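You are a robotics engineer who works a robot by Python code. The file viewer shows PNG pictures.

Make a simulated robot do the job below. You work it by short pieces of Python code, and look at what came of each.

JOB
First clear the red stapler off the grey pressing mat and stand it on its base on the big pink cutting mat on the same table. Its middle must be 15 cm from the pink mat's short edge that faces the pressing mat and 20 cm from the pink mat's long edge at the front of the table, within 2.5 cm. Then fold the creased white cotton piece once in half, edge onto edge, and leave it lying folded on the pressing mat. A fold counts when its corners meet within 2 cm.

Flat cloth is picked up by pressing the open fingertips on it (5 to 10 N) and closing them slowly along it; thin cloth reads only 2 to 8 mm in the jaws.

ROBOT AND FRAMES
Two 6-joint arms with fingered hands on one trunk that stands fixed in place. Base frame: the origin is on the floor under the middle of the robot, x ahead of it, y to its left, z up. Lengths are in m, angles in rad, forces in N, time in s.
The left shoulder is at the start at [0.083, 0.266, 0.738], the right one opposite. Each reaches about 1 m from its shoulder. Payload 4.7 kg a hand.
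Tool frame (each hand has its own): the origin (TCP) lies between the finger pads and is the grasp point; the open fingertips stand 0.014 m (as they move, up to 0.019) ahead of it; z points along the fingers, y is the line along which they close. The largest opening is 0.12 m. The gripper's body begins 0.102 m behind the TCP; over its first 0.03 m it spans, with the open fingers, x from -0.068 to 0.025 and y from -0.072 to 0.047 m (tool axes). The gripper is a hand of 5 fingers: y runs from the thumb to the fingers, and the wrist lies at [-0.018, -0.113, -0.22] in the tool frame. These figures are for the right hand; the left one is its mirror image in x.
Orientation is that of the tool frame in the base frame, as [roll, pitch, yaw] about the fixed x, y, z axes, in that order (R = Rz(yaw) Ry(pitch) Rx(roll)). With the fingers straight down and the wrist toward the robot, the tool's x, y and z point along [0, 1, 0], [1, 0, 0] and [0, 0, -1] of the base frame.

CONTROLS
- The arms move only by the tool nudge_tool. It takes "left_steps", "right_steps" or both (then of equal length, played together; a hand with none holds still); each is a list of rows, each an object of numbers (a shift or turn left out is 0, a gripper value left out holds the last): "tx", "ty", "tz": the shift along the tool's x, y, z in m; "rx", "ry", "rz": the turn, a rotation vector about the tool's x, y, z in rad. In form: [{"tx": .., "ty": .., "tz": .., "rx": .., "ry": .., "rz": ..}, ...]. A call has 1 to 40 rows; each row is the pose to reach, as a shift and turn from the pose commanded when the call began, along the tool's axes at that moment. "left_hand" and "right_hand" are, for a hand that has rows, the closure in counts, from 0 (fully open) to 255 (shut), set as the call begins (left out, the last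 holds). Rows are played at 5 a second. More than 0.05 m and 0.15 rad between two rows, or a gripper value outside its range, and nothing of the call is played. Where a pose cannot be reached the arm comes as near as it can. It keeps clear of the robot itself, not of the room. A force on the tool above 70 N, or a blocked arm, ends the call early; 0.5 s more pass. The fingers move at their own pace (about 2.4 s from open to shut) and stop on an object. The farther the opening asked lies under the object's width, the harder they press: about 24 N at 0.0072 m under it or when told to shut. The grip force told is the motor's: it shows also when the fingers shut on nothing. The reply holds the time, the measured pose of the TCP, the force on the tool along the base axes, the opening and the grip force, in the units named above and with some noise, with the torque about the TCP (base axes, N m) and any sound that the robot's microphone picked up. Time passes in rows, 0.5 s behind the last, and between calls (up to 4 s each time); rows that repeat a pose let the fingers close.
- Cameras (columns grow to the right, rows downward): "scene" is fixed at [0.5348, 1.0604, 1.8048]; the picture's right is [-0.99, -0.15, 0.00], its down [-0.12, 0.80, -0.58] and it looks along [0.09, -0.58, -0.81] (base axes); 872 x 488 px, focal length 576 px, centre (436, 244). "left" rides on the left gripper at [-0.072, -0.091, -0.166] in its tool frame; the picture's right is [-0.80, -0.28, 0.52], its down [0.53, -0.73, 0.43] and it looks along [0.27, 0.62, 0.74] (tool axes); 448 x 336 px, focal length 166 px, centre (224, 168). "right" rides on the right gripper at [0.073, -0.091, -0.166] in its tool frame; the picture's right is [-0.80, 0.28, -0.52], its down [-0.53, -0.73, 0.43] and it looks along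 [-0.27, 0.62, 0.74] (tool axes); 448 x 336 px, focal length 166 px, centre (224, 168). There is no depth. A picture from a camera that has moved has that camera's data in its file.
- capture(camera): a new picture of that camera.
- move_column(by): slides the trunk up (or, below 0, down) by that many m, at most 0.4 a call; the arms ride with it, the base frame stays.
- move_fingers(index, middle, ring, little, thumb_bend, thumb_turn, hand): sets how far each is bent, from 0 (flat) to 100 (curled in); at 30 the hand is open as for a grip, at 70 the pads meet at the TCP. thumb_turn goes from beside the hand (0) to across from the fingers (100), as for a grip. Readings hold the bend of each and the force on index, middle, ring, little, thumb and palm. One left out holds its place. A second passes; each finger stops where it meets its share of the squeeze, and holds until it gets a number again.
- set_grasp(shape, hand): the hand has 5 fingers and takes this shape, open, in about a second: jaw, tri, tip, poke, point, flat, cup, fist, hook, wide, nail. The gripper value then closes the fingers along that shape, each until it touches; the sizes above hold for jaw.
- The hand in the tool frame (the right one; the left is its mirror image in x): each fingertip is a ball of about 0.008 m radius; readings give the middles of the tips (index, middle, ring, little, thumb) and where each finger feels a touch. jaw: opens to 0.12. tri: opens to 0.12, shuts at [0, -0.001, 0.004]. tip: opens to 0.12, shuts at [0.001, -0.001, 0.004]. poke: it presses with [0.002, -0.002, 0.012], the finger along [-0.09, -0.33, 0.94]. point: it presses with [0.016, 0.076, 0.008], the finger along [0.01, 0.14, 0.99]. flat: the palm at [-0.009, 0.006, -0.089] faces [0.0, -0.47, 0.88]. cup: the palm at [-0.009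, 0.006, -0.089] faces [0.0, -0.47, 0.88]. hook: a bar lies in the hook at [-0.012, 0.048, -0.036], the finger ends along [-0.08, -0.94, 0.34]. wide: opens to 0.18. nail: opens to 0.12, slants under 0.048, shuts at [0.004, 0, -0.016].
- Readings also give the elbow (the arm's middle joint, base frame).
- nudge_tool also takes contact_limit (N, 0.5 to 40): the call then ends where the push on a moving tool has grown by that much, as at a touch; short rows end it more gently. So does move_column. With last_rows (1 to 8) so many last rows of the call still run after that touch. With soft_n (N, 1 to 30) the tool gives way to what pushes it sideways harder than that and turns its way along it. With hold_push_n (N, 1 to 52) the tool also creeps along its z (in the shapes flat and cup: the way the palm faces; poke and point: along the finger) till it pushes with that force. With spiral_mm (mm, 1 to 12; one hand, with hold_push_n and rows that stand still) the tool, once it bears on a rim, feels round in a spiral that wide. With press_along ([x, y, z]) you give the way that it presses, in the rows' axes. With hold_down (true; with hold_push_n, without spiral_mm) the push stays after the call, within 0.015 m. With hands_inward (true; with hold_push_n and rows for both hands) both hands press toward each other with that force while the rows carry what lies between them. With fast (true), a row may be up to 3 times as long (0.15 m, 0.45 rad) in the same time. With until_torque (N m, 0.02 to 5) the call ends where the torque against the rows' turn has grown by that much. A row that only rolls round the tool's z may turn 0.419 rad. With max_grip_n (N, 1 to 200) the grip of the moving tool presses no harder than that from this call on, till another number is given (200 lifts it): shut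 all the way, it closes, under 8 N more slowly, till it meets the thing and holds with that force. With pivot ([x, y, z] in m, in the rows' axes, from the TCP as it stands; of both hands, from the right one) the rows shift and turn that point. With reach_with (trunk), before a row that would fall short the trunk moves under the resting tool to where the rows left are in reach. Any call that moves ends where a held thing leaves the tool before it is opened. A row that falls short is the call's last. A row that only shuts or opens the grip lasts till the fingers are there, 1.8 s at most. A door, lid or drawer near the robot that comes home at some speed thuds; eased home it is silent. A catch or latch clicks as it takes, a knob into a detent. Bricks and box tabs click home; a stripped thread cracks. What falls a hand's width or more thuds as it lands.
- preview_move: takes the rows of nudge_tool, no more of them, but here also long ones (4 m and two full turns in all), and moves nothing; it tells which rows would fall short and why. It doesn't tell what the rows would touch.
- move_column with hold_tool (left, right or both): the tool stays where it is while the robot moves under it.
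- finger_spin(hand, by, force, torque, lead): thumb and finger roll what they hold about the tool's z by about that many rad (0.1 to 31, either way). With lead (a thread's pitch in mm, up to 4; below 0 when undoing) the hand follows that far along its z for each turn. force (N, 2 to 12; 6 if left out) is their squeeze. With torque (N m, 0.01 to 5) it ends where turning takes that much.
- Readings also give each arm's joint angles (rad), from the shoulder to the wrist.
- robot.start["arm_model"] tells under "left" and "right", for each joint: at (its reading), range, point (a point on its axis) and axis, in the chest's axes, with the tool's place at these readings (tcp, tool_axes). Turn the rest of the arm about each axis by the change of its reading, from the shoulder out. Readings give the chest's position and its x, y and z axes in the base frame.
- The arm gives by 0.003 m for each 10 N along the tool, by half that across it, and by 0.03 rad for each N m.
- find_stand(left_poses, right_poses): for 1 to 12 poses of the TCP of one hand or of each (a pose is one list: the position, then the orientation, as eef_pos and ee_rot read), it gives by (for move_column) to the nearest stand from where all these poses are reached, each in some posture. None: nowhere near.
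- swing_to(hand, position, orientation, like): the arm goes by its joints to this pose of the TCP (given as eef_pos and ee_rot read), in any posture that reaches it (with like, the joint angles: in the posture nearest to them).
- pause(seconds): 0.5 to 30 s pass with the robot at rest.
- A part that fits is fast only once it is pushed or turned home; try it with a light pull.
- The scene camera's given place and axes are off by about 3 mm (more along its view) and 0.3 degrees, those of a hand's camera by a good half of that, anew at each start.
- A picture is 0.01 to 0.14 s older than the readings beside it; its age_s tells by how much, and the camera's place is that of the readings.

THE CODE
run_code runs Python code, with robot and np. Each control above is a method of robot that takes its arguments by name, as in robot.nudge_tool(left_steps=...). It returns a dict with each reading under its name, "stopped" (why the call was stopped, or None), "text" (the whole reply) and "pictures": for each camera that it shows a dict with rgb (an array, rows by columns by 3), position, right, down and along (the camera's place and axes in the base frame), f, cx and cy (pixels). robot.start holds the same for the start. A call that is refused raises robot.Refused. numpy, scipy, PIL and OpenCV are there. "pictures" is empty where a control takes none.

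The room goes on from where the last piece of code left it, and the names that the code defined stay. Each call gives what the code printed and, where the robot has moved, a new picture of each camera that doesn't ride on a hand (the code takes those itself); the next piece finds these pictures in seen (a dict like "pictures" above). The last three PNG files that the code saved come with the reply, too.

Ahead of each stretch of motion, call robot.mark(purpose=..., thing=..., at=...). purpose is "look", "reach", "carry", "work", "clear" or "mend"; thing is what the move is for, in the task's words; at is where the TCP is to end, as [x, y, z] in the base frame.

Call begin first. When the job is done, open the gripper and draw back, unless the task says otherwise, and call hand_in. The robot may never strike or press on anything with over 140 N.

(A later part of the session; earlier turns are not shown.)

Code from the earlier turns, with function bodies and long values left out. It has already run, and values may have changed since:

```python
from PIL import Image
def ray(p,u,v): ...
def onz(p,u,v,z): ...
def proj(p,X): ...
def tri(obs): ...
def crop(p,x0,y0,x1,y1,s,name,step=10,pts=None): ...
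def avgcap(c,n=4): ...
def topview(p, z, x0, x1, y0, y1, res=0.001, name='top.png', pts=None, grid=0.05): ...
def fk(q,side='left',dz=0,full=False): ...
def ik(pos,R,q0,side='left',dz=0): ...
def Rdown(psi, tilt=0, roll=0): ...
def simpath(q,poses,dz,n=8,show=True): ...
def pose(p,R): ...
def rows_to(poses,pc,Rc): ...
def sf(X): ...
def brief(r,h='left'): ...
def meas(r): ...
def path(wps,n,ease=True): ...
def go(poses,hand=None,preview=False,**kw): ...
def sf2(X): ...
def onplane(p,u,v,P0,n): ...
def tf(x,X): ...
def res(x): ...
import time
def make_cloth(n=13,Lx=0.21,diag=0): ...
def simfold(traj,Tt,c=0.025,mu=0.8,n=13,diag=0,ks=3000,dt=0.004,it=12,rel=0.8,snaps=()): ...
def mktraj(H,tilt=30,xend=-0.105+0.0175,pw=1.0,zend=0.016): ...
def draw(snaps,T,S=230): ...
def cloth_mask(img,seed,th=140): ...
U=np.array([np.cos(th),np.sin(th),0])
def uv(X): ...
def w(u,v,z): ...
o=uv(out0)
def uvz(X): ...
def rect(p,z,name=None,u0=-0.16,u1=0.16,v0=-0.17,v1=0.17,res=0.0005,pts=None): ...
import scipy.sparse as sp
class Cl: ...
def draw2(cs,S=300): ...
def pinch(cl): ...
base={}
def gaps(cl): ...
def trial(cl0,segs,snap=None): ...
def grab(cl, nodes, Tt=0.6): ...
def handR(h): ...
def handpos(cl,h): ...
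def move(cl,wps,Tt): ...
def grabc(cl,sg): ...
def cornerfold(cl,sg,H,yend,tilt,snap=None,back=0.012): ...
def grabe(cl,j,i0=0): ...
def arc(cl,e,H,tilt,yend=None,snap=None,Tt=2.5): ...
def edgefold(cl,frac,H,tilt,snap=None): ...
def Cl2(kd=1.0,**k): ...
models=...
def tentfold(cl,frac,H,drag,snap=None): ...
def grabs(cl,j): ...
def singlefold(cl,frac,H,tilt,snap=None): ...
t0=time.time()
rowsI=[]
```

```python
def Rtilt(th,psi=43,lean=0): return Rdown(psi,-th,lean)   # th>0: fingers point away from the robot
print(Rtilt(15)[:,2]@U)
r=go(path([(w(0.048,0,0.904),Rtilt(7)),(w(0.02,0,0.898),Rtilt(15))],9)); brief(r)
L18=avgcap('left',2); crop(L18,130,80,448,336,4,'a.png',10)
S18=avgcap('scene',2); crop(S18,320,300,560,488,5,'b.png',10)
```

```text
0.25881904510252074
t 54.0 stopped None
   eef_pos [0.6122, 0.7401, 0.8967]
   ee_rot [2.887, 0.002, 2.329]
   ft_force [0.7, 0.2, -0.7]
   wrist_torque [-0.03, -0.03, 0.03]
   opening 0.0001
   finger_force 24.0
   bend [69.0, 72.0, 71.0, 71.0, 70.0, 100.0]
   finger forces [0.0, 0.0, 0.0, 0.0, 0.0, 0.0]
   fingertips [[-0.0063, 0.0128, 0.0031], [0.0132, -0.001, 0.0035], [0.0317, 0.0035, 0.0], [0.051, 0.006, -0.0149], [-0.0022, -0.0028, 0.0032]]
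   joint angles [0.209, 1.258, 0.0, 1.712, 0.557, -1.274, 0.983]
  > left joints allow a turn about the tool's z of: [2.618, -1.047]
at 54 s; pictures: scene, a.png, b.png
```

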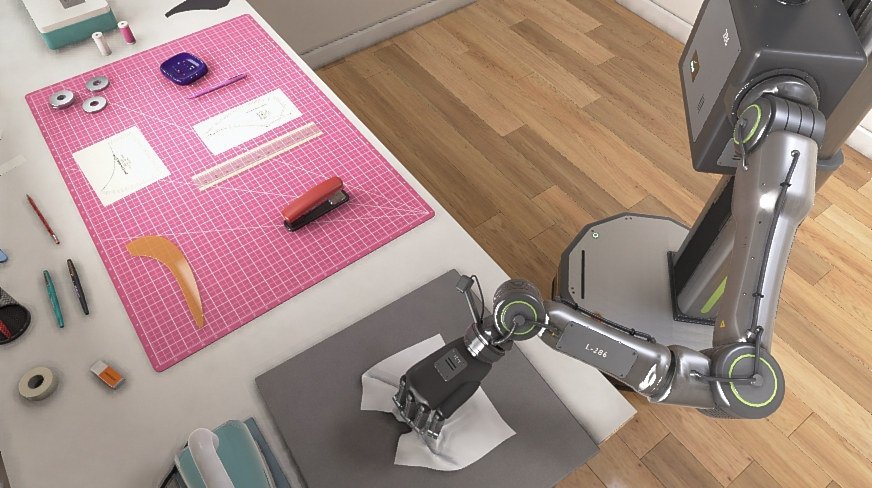

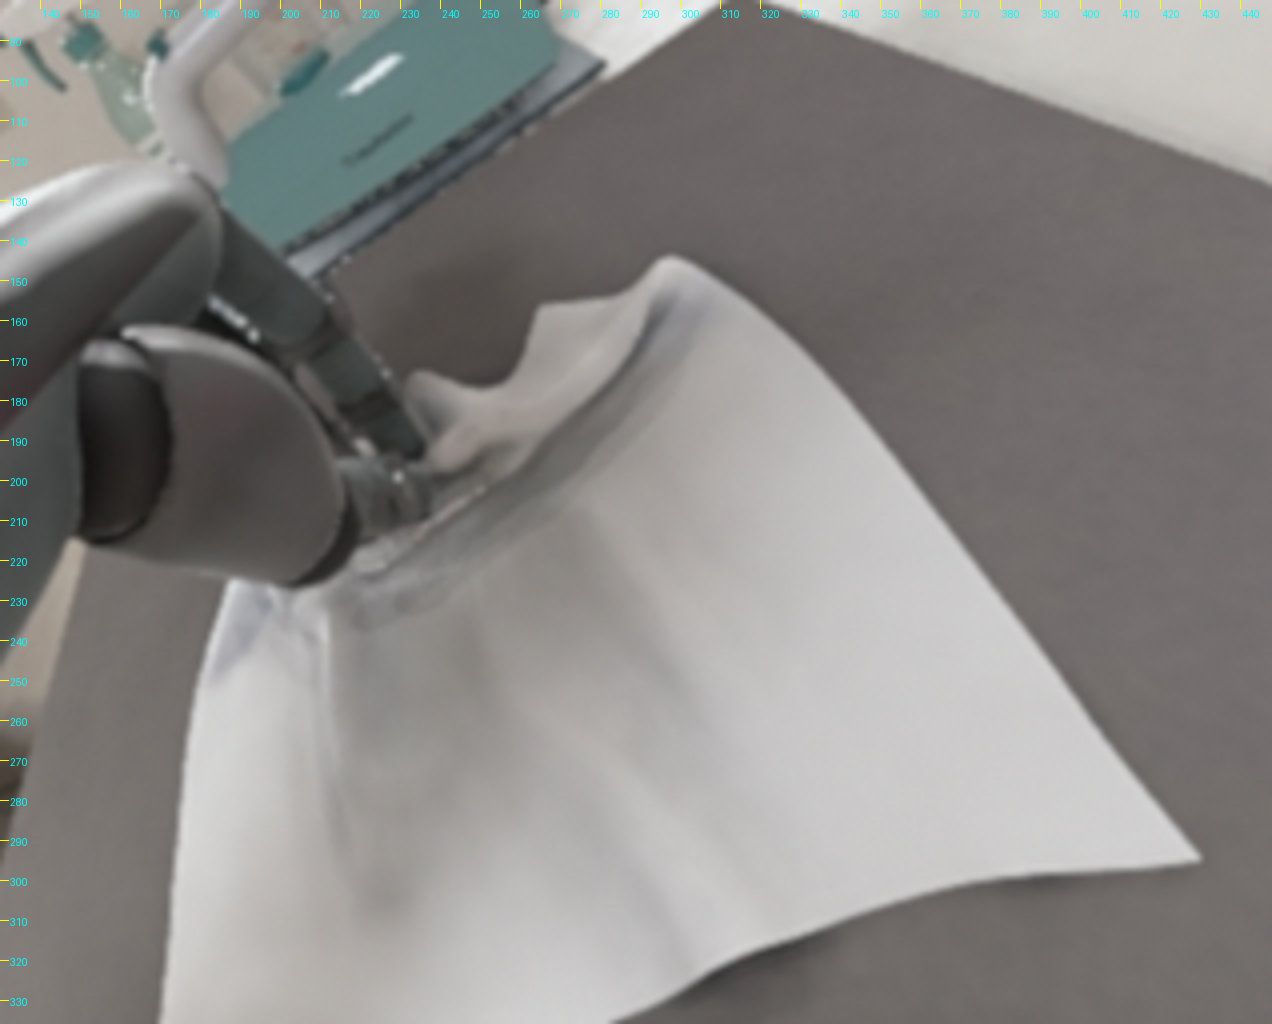

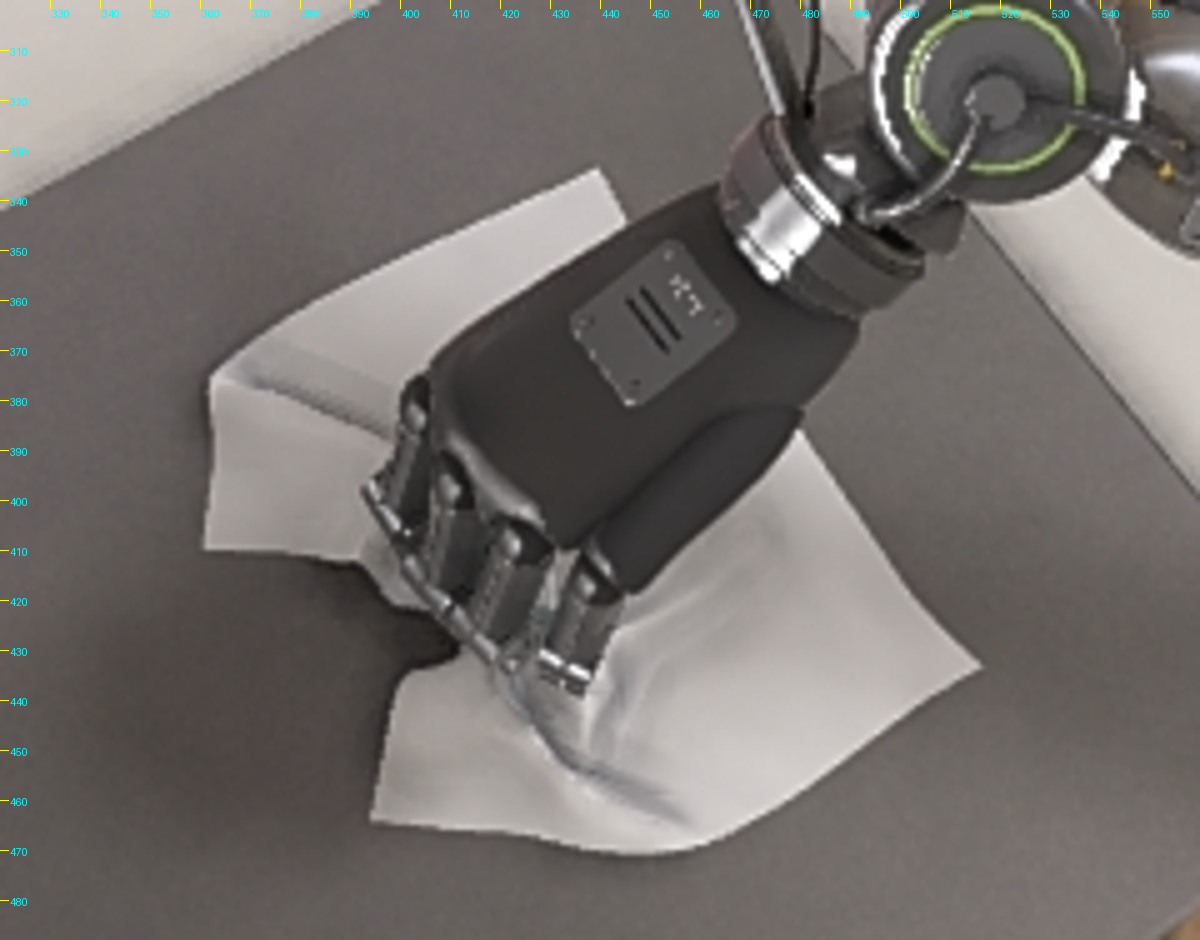

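```python
for n_,a,b in [('c2',(360.7,409.7),(264.8,155.8)),('c1',(439.7,333.3),(430.7,295))]:
    X,e=tri([(S18,*a),(L18,*b)]); print(n_,uvz(X),e)
print('c4',uv(onz(S18,393.8,464,0.863)),'c3',uv(onz(S18,516.7,433.3,0.863)))
X,e=tri([(S18,361.7,375.5),(L18,297,144)]); print('ridge end',uvz(X),e)
Image.fromarray(np.hstack([rect(S18,0.863,pts=o),rect(L18,0.863,pts=o)])).save('a.png')
def replay(cl,i0=None):
    n=cl.n; us=cl.X0[::n,0]; vs=cl.X0[:n,1]; j=int(np.argmin(np.abs(vs-0.003))); ia=int(np.argmin(np.abs(us-0.08))); h=cl.h
    pins=[(ia+1)*n+j,ia*n+j,(ia-1)*n+j]; P0=cl.X[pins].copy(); b=np.array([0.081,vs[j],0.0])
    def f(s):
        a=(h*(1-s)+0.005*s); c=P0[1]*(1-s)+b*s
        return c+np.array([[a,0,0],[0,0,np.sqrt(max(h*h-a*a,0))],[-a,0,0]])
    cl.run(0.8,pins,f); cl.pins=pins; cl.hand=np.array([0.078,0,0.014,0,0]); cl.loc=cl.X[pins]-cl.hand[:3]
    C=[cl.corners().copy()]; move(cl,[[0.073,0,0.045,0,0]],1.2); C.append(cl.corners().copy())
    move(cl,[[0.048,0,0.041,7,0],[0.02,0,0.034,15,0]],1.8); cl.run(0.2,cl.pins,lambda s:handpos(cl,cl.hand)); C.append(cl.corners().copy()); return np.array(C)
cands=[dict(n=13,c=c,ks=ks,kd=kd,diag=dg) for c in (0.014,0.022) for ks,kd,dg in [(40,1,2),(4,1,2),(40,0.02,2),(40,0.004,2),(40,0.001,2)]]
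t0=time.time(); im=[]; fitted=[]
for k in cands:
    cl=Cl2(**k); C=replay(cl); fitted.append(cl); im.append((cl.X.copy(),cl.T))
    print(k,'c2',C[:,1,:2].ravel(),'c4',C[2,3,:2],'c3',C[2,2,:2],round(time.time()-t0))
Image.fromarray(np.vstack([draw2(im[:5]),draw2(im[5:])])).save('sim.png')
```

```text
c2 [ 0.097 -0.065  0.863] [array([-0.6, -0.5]), array([-0.5,  0.7])]
c1 [-0.093 -0.107  0.86 ] [array([-0.2, -0.1]), array([-0.2,  0.5])]
c4 [0.097 0.042] c3 [-0.094  0.114]
ridge end [ 0.066 -0.109  0.877] [array([-0., -0.]), array([-0.,  0.])]
{'n': 13, 'c': 0.014, 'ks': 40, 'kd': 1, 'diag': 2} c2 [ 0.119 -0.111  0.125 -0.097  0.105 -0.07 ] c4 [0.105 0.07 ] c3 [-0.094  0.113] 2
{'n': 13, 'c': 0.014, 'ks': 4, 'kd': 1, 'diag': 2} c2 [ 0.115 -0.113  0.115 -0.111  0.113 -0.087] c4 [0.113 0.087] c3 [-0.105  0.113] 3
{'n': 13, 'c': 0.014, 'ks': 40, 'kd': 0.02, 'diag': 2} c2 [ 0.115 -0.113  0.114 -0.106  0.11  -0.082] c4 [0.11  0.082] c3 [-0.105  0.113] 4
{'n': 13, 'c': 0.014, 'ks': 40, 'kd': 0.004, 'diag': 2} c2 [ 0.115 -0.113  0.113 -0.107  0.109 -0.085] c4 [0.109 0.085] c3 [-0.105  0.113] 6
{'n': 13, 'c': 0.014, 'ks': 40, 'kd': 0.001, 'diag': 2} c2 [ 0.115 -0.113  0.112 -0.107  0.108 -0.085] c4 [0.108 0.085] c3 [-0.105  0.113] 7
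{'n': 13, 'c': 0.022, 'ks': 40, 'kd': 1, 'diag': 2} c2 [ 0.119 -0.111  0.126 -0.099  0.102 -0.076] c4 [0.102 0.076] c3 [-0.095  0.113] 9
{'n': 13, 'c': 0.022, 'ks': 4, 'kd': 1, 'diag': 2} c2 [ 0.115 -0.113  0.115 -0.112  0.113 -0.088] c4 [0.113 0.088] c3 [-0.105  0.113] 10
{'n': 13, 'c': 0.022, 'ks': 40, 'kd': 0.02, 'diag': 2} c2 [ 0.115 -0.113  0.114 -0.108  0.109 -0.083] c4 [0.109 0.083] c3 [-0.105  0.113] 11
{'n': 13, 'c': 0.022, 'ks': 40, 'kd': 0.004, 'diag': 2} c2 [ 0.115 -0.113  0.114 -0.108  0.108 -0.084] c4 [0.108 0.084] c3 [-0.105  0.113] 13
{'n': 13, 'c': 0.022, 'ks': 40, 'kd': 0.001, 'diag': 2} c2 [ 0.115 -0.113  0.113 -0.108  0.107 -0.084] c4 [0.107 0.084] c3 [-0.105  0.113] 14
at 54 s; pictures: a.png, sim.png
```

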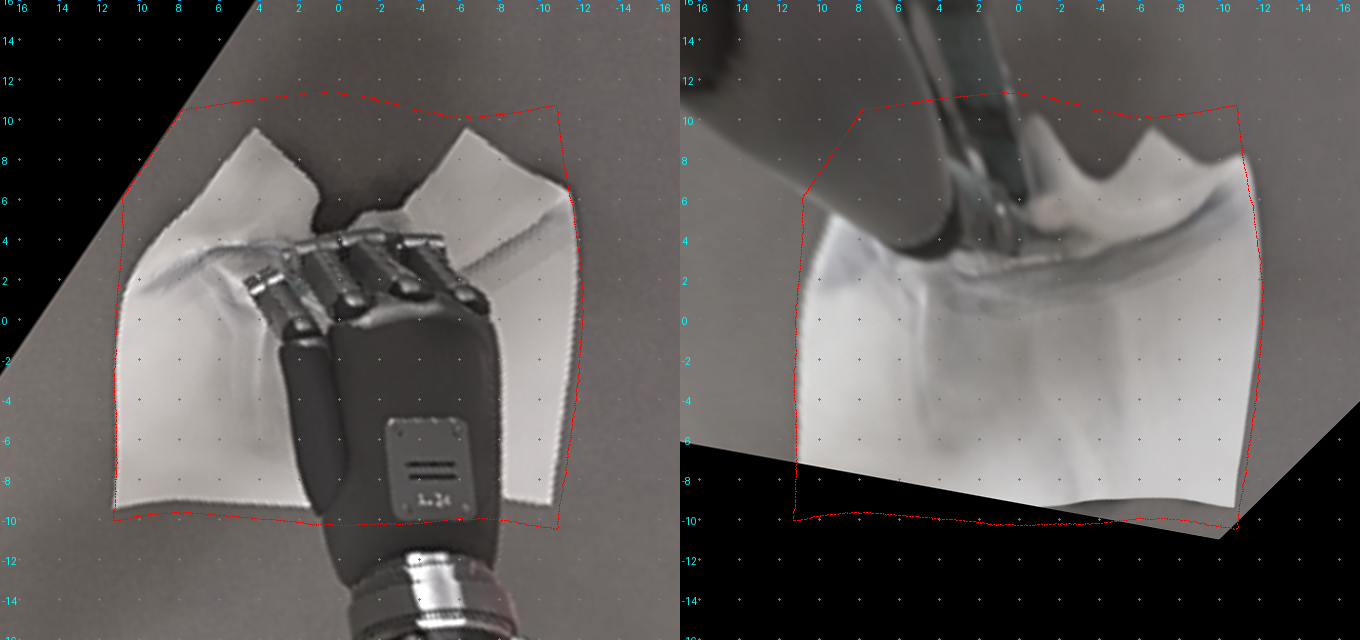

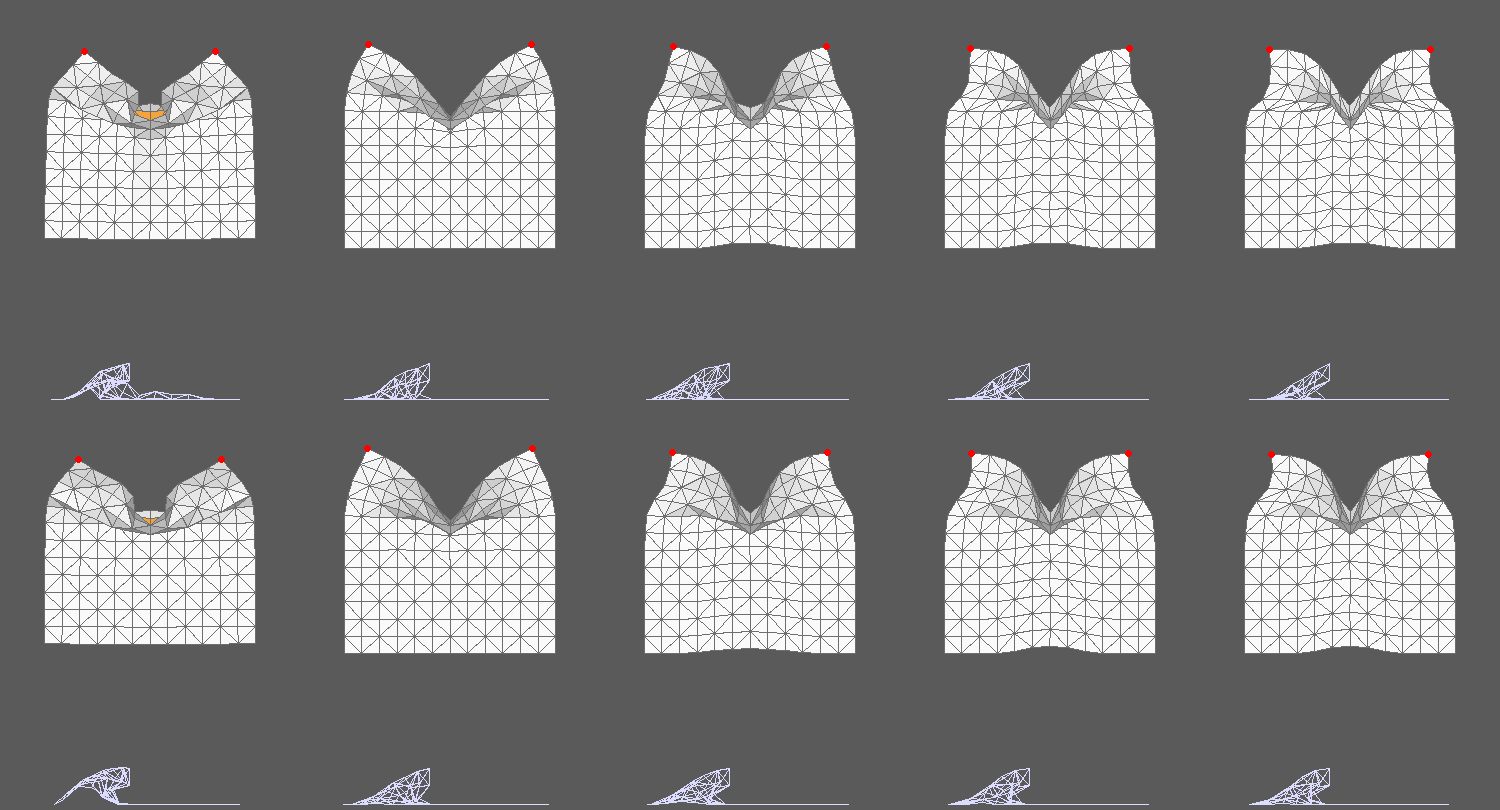

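```python
obsC=np.array([[0.118,-0.108],[0.123,-0.092],[0.097,-0.065]])
cands=[dict(n=n,c=c,ks=ks,diag=dg,mu=mu) for n,c,ks,dg,mu in [(11,0.008,40,2,0.8),(11,0.014,40,2,0.8),(13,0.008,40,2,0.8),(13,0.012,150,2,0.8),(13,0.012,40,2,0.4),(17,0.008,60,2,0.8),(17,0.012,60,2,0.8),(21,0.010,60,2,0.8),(13,0.012,40,1,0.8),(17,0.010,60,1,0.8)]]
t0=time.time(); im=[]; fitted=[]
for k in cands:
    cl=Cl2(**k); C=replay(cl); fitted.append(cl); im.append((cl.X.copy(),cl.T))
    print(list(k.values()),'c2',C[:,1,:2].ravel(),'c4',C[2,3],'c3',C[2,2,:2],'err',np.abs(C[:,1,:2]-obsC).sum().round(3),'ridge h',cl.X[::cl.n,2].max().round(3),round(time.time()-t0))
Image.fromarray(np.vstack([draw2(im[:5]),draw2(im[5:])])).save('sim.png')
crop(L18,200,125,330,240,9,'a.png',10)
crop(S18,350,350,470,480,8,'b.png',10)
```

```text
[11, 0.008, 40, 2, 0.8] c2 [ 0.124 -0.109  0.125 -0.086  0.108 -0.062] c4 [0.108 0.062 0.   ] c3 [-0.084  0.113] err 0.029 ridge h 0.019 2
[11, 0.014, 40, 2, 0.8] c2 [ 0.121 -0.111  0.123 -0.098  0.113 -0.065] c4 [0.113 0.065 0.   ] c3 [-0.085  0.113] err 0.029 ridge h 0.019 3
[13, 0.008, 40, 2, 0.8] c2 [ 0.119 -0.11   0.125 -0.093  0.102 -0.068] c4 [0.102 0.068 0.   ] c3 [-0.093  0.113] err 0.015 ridge h 0.02 5
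[13, 0.012, 150, 2, 0.8] c2 [ 0.118 -0.11   0.109 -0.098  0.073 -0.098] c4 [0.073 0.098 0.   ] c3 [-0.089  0.113] err 0.079 ridge h 0.02 7
[13, 0.012, 40, 2, 0.4] c2 [ 0.123 -0.109  0.129 -0.092  0.101 -0.071] c4 [0.101 0.071 0.   ] c3 [-0.091  0.114] err 0.023 ridge h 0.02 9
[17, 0.008, 60, 2, 0.8] c2 [ 0.118 -0.112  0.122 -0.099  0.107 -0.075] c4 [0.107 0.075 0.   ] c3 [-0.093  0.113] err 0.032 ridge h 0.016 13
[17, 0.012, 60, 2, 0.8] c2 [ 0.119 -0.112  0.127 -0.098  0.107 -0.073] c4 [0.107 0.073 0.   ] c3 [-0.094  0.113] err 0.034 ridge h 0.015 15
[21, 0.01, 60, 2, 0.8] c2 [ 0.115 -0.113  0.118 -0.099  0.108 -0.07 ] c4 [0.108 0.07  0.   ] c3 [-0.104  0.113] err 0.036 ridge h 0.004 19
[13, 0.012, 40, 1, 0.8] c2 [ 0.117 -0.112  0.121 -0.1    0.101 -0.077] c4 [0.107 0.063 0.   ] c3 [-0.095  0.114] err 0.031 ridge h 0.016 20
[17, 0.01, 60, 1, 0.8] c2 [ 0.118 -0.113  0.124 -0.1    0.109 -0.073] c4 [0.109 0.067 0.   ] c3 [-0.092  0.113] err 0.035 ridge h 0.012 22
at 54 s; pictures: sim.png, a.png, b.png
```

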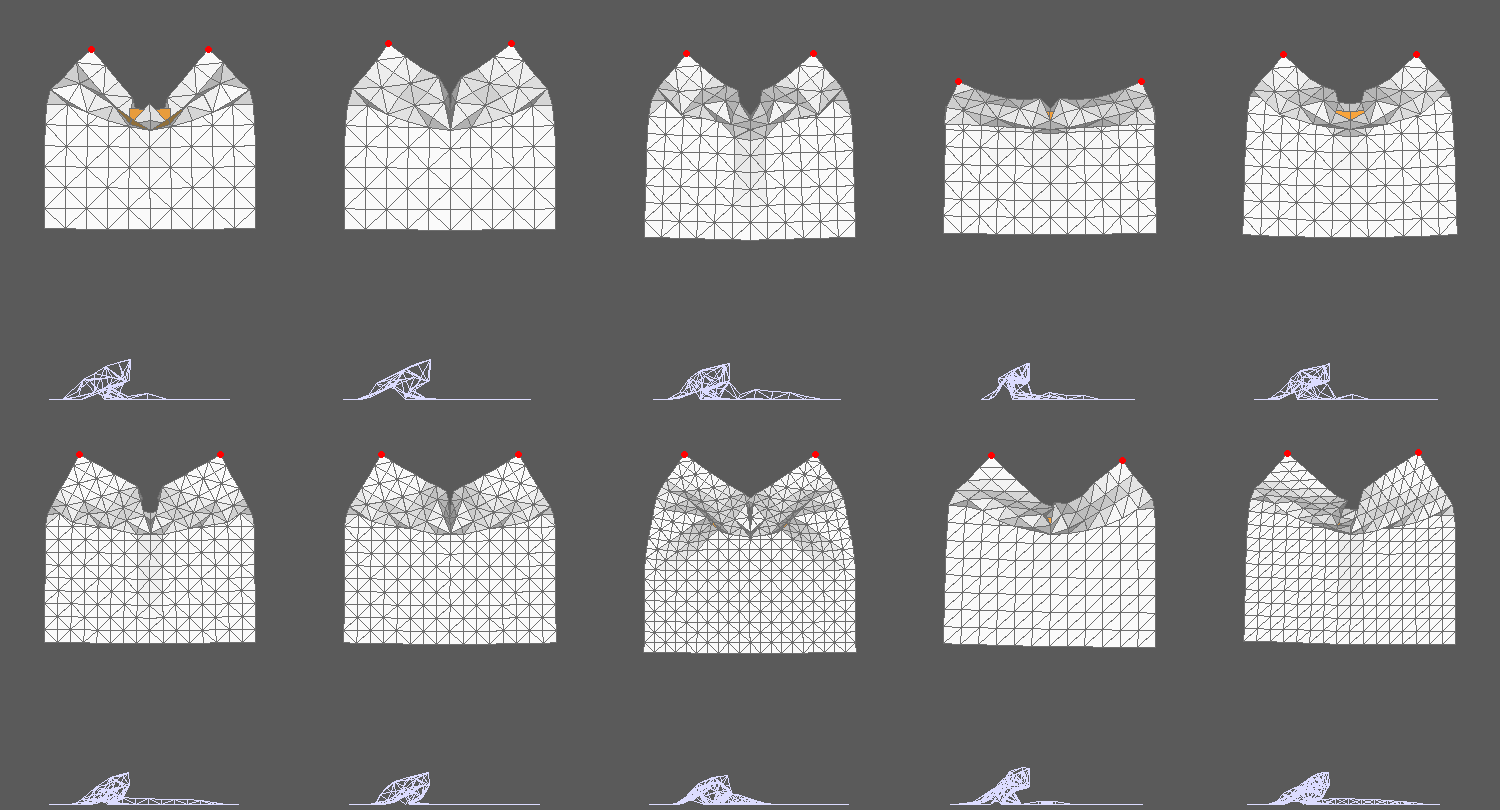

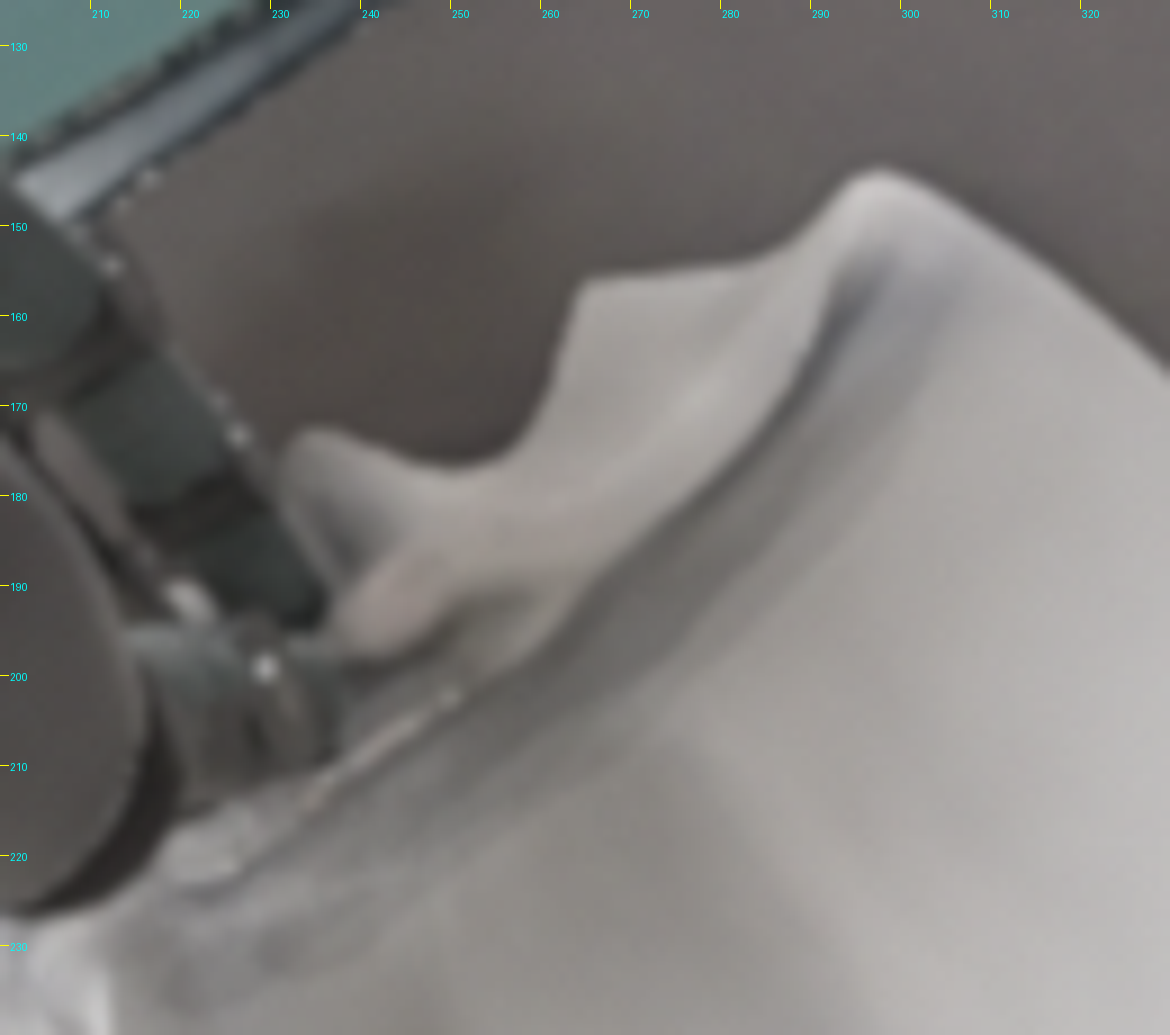

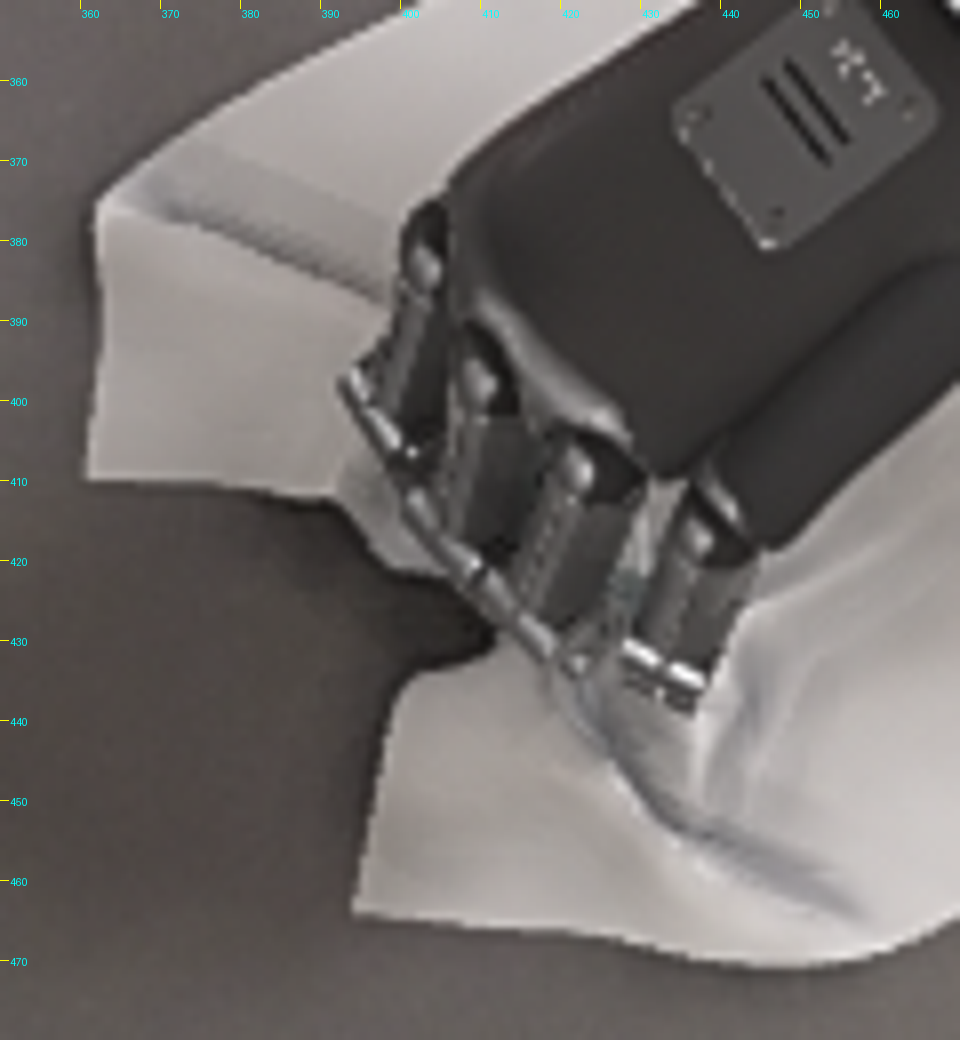

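```python
sel=[0,2,4,6,8]
t0=time.time(); rowsI=[]; back={}
for nme,wp in [('here',[[0.02,0,0.018,0,0]]),('back low',[[0.06,0,0.025,5,0],[0.092,0,0.016,0,0]]),('back high',[[0.06,0,0.045,5,0],[0.10,0,0.035,0,0]]),('back far',[[0.06,0,0.03,5,0],[0.125,0,0.018,0,0]])]:
    im=[]
    for i in sel:
        cl=trial(fitted[i],[(wp,1.5)]); back[(nme,i)]=cl; n=cl.n; im.append((cl.X.copy(),cl.T)); print(nme,i,np.round(cl.X[-n:,2]*1000))
    rowsI.append(draw2(im,270))
Image.fromarray(np.vstack(rowsI)).save('sim.png')
```

```text
here 0 [ 0.  0.  0.  1. -0. 22.  0.  1.  0.  0.  0.]
here 2 [ 0.  0.  0. -0. 13.  2.  0.  2. 13. -0.  0.  0.  0.]
here 4 [ 0.  0. -0.  2. 16.  0.  0.  0. 16.  2.  0.  0.  0.]
here 6 [ 0.  0.  0. -0.  0.  0.  0.  3.  0.  0.  5.  4. -0. -0.  0.  0.  0.]
here 8 [ 0.  0.  0.  0.  0.  0.  0. 10.  0.  0. -0.  0.  0.]
back low 0 [ 0.  0.  0.  0.  9.  0.  9.  0.  0. -0.  0.]
back low 2 [ 0.  0.  0. 18.  0.  0.  0.  0.  0. 18. -0.  0.  0.]
back low 4 [ 0.  0.  0.  0.  0. -0.  0.  0.  0. -0.  0.  0.  0.]
back low 6 [ 0.  0.  0. -0.  0.  0. 12.  8. 12.  8. 12.  0.  0. -0.  0.  0.  0.]
back low 8 [ 0.  0.  0.  0.  0.  0. -0. -0.  0. -0. -0.  0.  0.]
back high 0 [0. 2. 0. 0. 3. 1. 1. 0. 0. 1. 0.]
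back high 2 [ 0.  0. -0. -0. -0.  0. 15.  0. -0.  0.  0.  0.  0.]
back high 4 [0. 0. 0. 0. 1. 0. 2. 0. 1. 0. 0. 0. 0.]
back high 6 [ 0.  0.  0. -0.  0.  0.  1.  0.  0.  0.  1.  0.  0. -0.  0.  0.  0.]
back high 8 [ 0.  0.  0.  0.  0.  0.  0.  0.  0.  0. -0.  0.  0.]
back far 0 [ 0. 15.  0.  0.  9.  0.  9.  0.  0. 15.  0.]
back far 2 [ 0.  0.  0. 18. -0. 10.  0. 10. -0. 18.  0.  0.  0.]
back far 4 [ 0.  0.  0. 18.  0.  0. -0.  0.  0. 18.  0.  0.  0.]
back far 6 [ 0.  0.  0. -0.  0. -0.  7.  6.  3.  6.  7.  0.  0. -0.  0.  0.  0.]
back far 8 [ 0.  0.  0.  0.  0.  0.  0. -0. 15.  2.  1.  0.  0.]
at 54 s; pictures: sim.png
```

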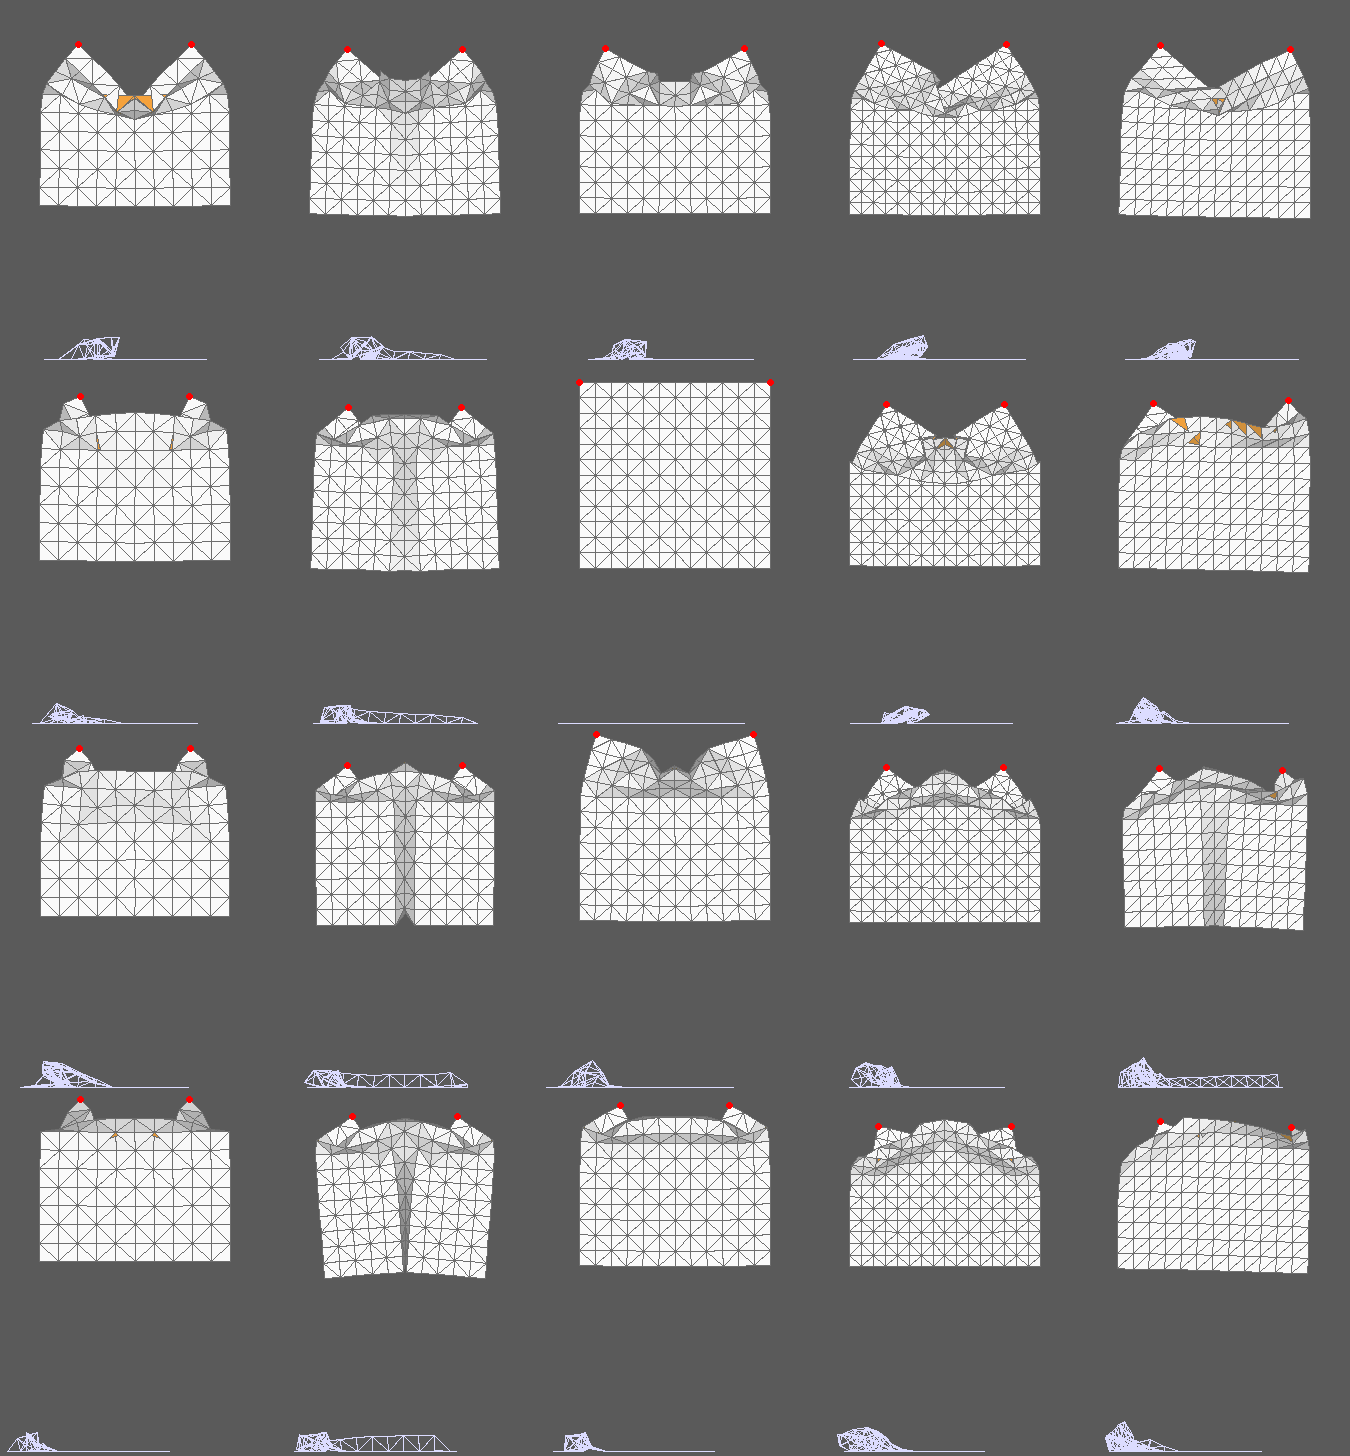

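```python
t0=time.time(); rowsI=[]; fw={}
for nme,wp in [('u-1',[[-0.01,0,0.028,15,0]]),('u-3',[[0.0,0,0.034,15,0],[-0.03,0,0.024,15,0]]),('u-5',[[-0.01,0,0.034,15,0],[-0.05,0,0.024,15,0]]),('u-8',[[-0.03,0,0.034,15,0],[-0.08,0,0.022,15,0]])]:
    im=[]
    for i in sel:
        cl=trial(fitted[i],[(wp,1.5)]); fw[(nme,i)]=cl; n=cl.n; im.append((cl.X.copy(),cl.T)); print(nme,i,cl.corners()[[1,3]].ravel())
    rowsI.append(draw2(im,270))
Image.fromarray(np.vstack(rowsI)).save('sim.png')
```

```text
u-1 0 [ 0.05  -0.088  0.     0.05   0.088  0.   ]
u-1 2 [ 0.08  -0.058  0.     0.08   0.058  0.   ]
u-1 4 [ 0.085 -0.076  0.     0.085  0.076  0.   ]
u-1 6 [ 0.089 -0.062  0.     0.09   0.063  0.   ]
u-1 8 [ 0.048 -0.113  0.     0.075  0.066  0.   ]
u-3 0 [ 0.049 -0.086  0.     0.049  0.086  0.   ]
u-3 2 [ 0.061 -0.065  0.     0.061  0.065  0.   ]
u-3 4 [ 0.083 -0.055  0.     0.083  0.055  0.   ]
u-3 6 [ 0.049 -0.081  0.     0.039  0.094  0.   ]
u-3 8 [-0.026 -0.113  0.006  0.025  0.074  0.   ]
u-5 0 [-0.001 -0.113  0.003  0.001  0.112  0.003]
u-5 2 [ 0.051 -0.034  0.     0.048  0.033  0.   ]
u-5 4 [ 0.049 -0.093  0.     0.049  0.093  0.   ]
u-5 6 [ 0.049 -0.07   0.     0.049  0.071  0.   ]
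u-5 8 [ 0.011 -0.104  0.003  0.037  0.056  0.   ]
u-8 0 [-0.001 -0.101  0.003 -0.001  0.101  0.003]
u-8 2 [-0.008 -0.097  0.     0.     0.093  0.   ]
u-8 4 [ 0.016 -0.048  0.     0.016  0.048  0.   ]
u-8 6 [ 0.021 -0.077  0.     0.021  0.076  0.   ]
u-8 8 [-0.034 -0.106  0.006  0.01   0.029  0.   ]
at 54 s; pictures: sim.png
```

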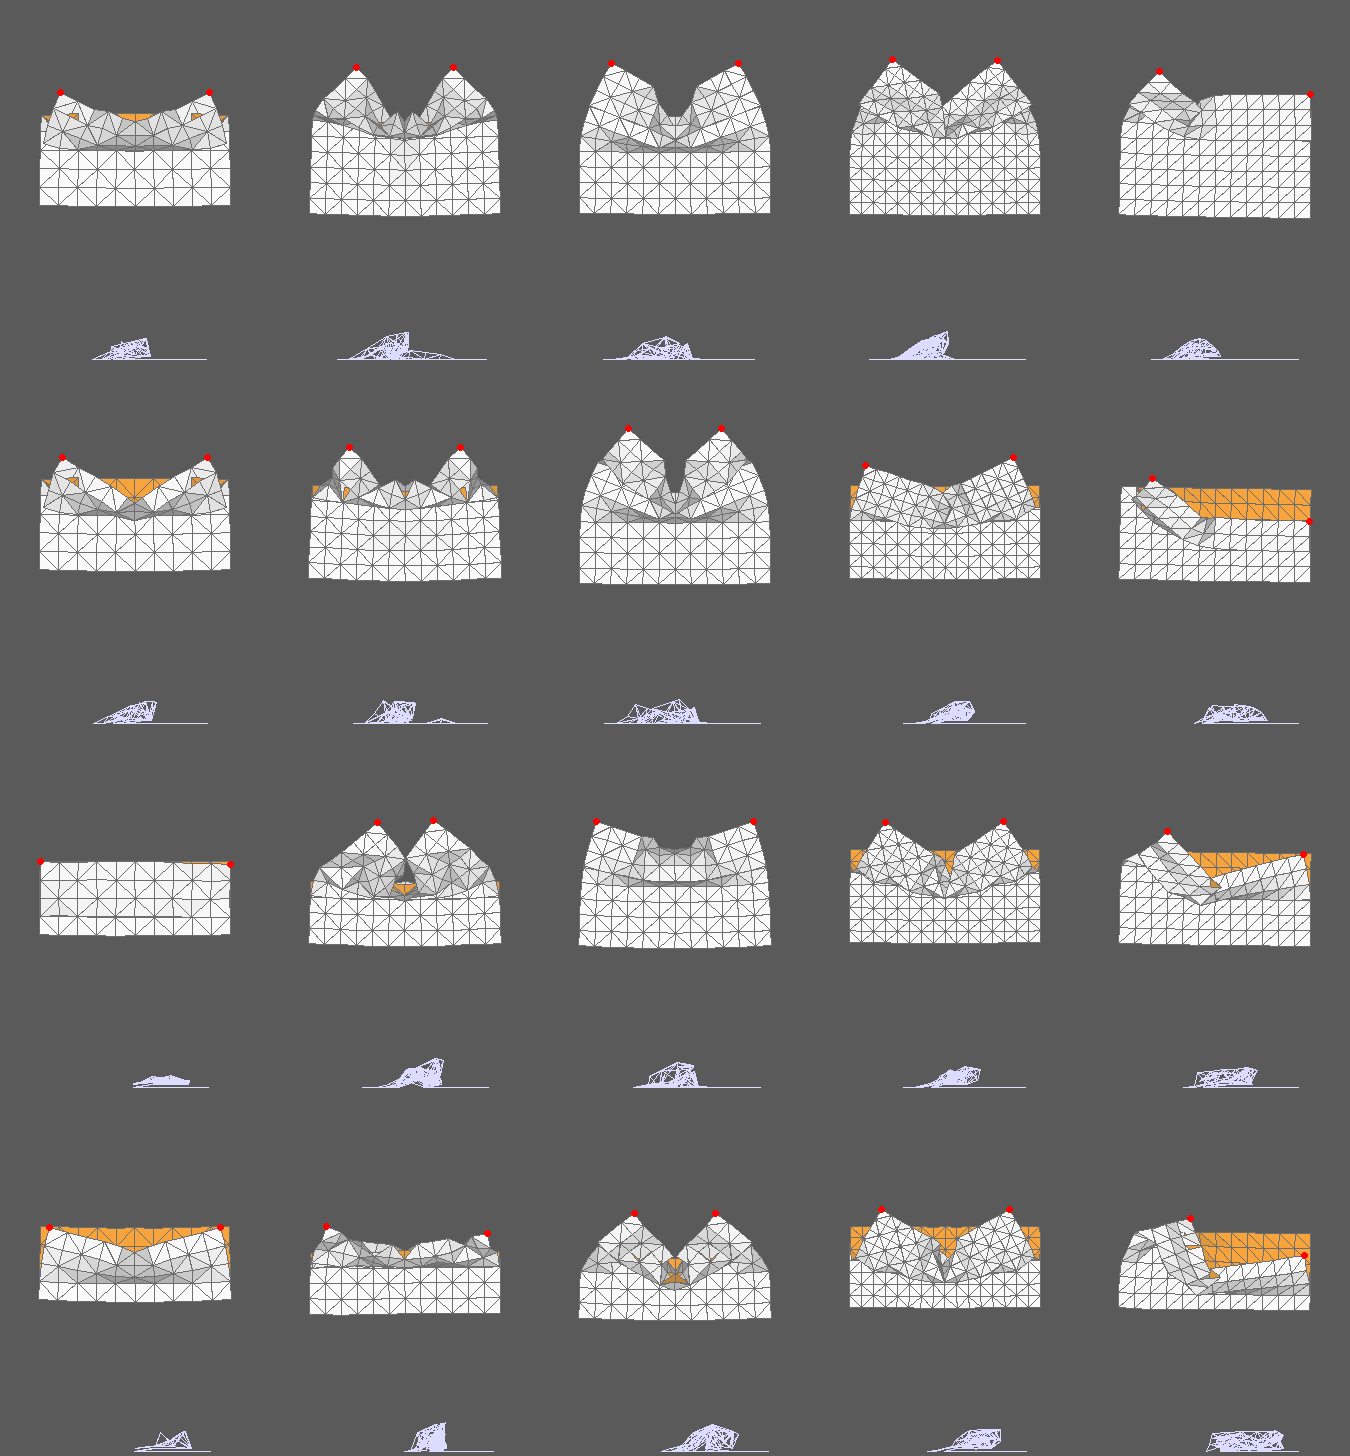

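```python
def grabgen(cl,sg,kind):
    n=cl.n; j=lambda k:(n-1-k if sg>0 else k); tip=(n-1)*n+j(0)
    dvec=cl.X[tip]-cl.X[(n-2)*n+j(1)]; dvec[2]=0; dvec/=np.linalg.norm(dvec)
    if kind=='point':
        cl.pins=[tip]; cl.hand=np.r_[cl.X[tip,:2],0.014,0,0]; cl.loc=np.array([[0,0,-0.01]]); cl.tiploc=cl.loc[0]; return
    if kind=='P1': nodes=[tip,(n-2)*n+j(1)]
    if kind=='P3': nodes=[tip,(n-2)*n+j(0)]
    if kind=='single': nodes=[tip,(n-2)*n+j(1)]
    P0=cl.X[nodes].copy(); d=P0[0]-P0[1]; d[2]=0; d/=np.linalg.norm(d); h1=min(np.linalg.norm(cl.X0[nodes[0]]-cl.X0[nodes[1]]),0.024)
    if kind=='single': G=np.array([[*P0[1,:2],h1],[*P0[1,:2],0.002]])
    else: G=np.array([[*(P0[1,:2]+0.008*d[:2]),0.002],[*P0[1,:2],0.85*h1]])
    def f(s):
        X=P0*(1-s)+G*s; X[:,2]=P0[:,2]+(G[:,2]-P0[:,2])*np.sin(s*np.pi/2); return X
    cl.run(0.5,nodes,f); cl.pins=nodes; cl.hand=np.r_[P0[1,:2],0.014,0,np.degrees(np.arctan2(d[1],d[0]))]; cl.loc=(cl.X[nodes]-cl.hand[:3])@handR(cl.hand)
    cl.tiploc=cl.loc[0].copy() if kind!='single' else np.array([-0.012,0,0])
def carry(cl,sg,kind,H,yend,tilt=15,via=None):
    cl=cl.copy(); grabgen(cl,sg,kind); h=cl.hand.copy(); tg=cl.corners()[2 if sg>0 else 0]
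    he=np.array([0,0,0.02,tilt,yend]); he[:2]=tg[:2]-(handR(he)@cl.tiploc)[:2]; wp=[]
    for s in [0.15,0.35,0.55,0.78,1.0]:
        a=np.pi*s; k=0.5-0.5*np.cos(a); kv=min(1,s/0.35)
        wp.append([h[0]+(he[0]-h[0])*k,h[1]+(he[1]-h[1])*kv,0.014+0.006*s+(H-0.017)*np.sin(a),tilt*k,h[4]+(yend-h[4])*k])
    return trial(cl,[(wp,2.5)])
sel=[0,2,6,8]
t0=time.time(); rowsI=[]
for kind,H,yf in [('point',0.085,0),('single',0.085,-45),('P1',0.085,-45),('P3',0.085,0)]:
    im=[];im2=[]
    for i in sel:
        a=carry(back[('here',i)],-1,kind,H,-yf); b=carry(a,1,kind,H,yf); im.append((a.X.copy(),a.T)); im2.append((b.X.copy(),b.T)); print(np.round(gaps(b),3),end='; ')
    print(kind,round(time.time()-t0)); rowsI.append(draw2(im+im2,220))
Image.fromarray(np.vstack(rowsI)).save('sim.png')
```

```text
[0.092 0.044]; [0.004 0.003]; [0.018 0.008]; [0.073 0.035]; point 20
[0.147 0.043]; [0.037 0.027]; [0.17  0.014]; [0.087 0.037]; single 41
[0.125 0.045]; [0.09  0.038]; [0.184 0.012]; [0.21  0.039]; P1 64
[0.014 0.03 ]; [0.079 0.004]; [0.195 0.012]; [0.007 0.006]; P3 96
at 54 s; pictures: sim.png
```

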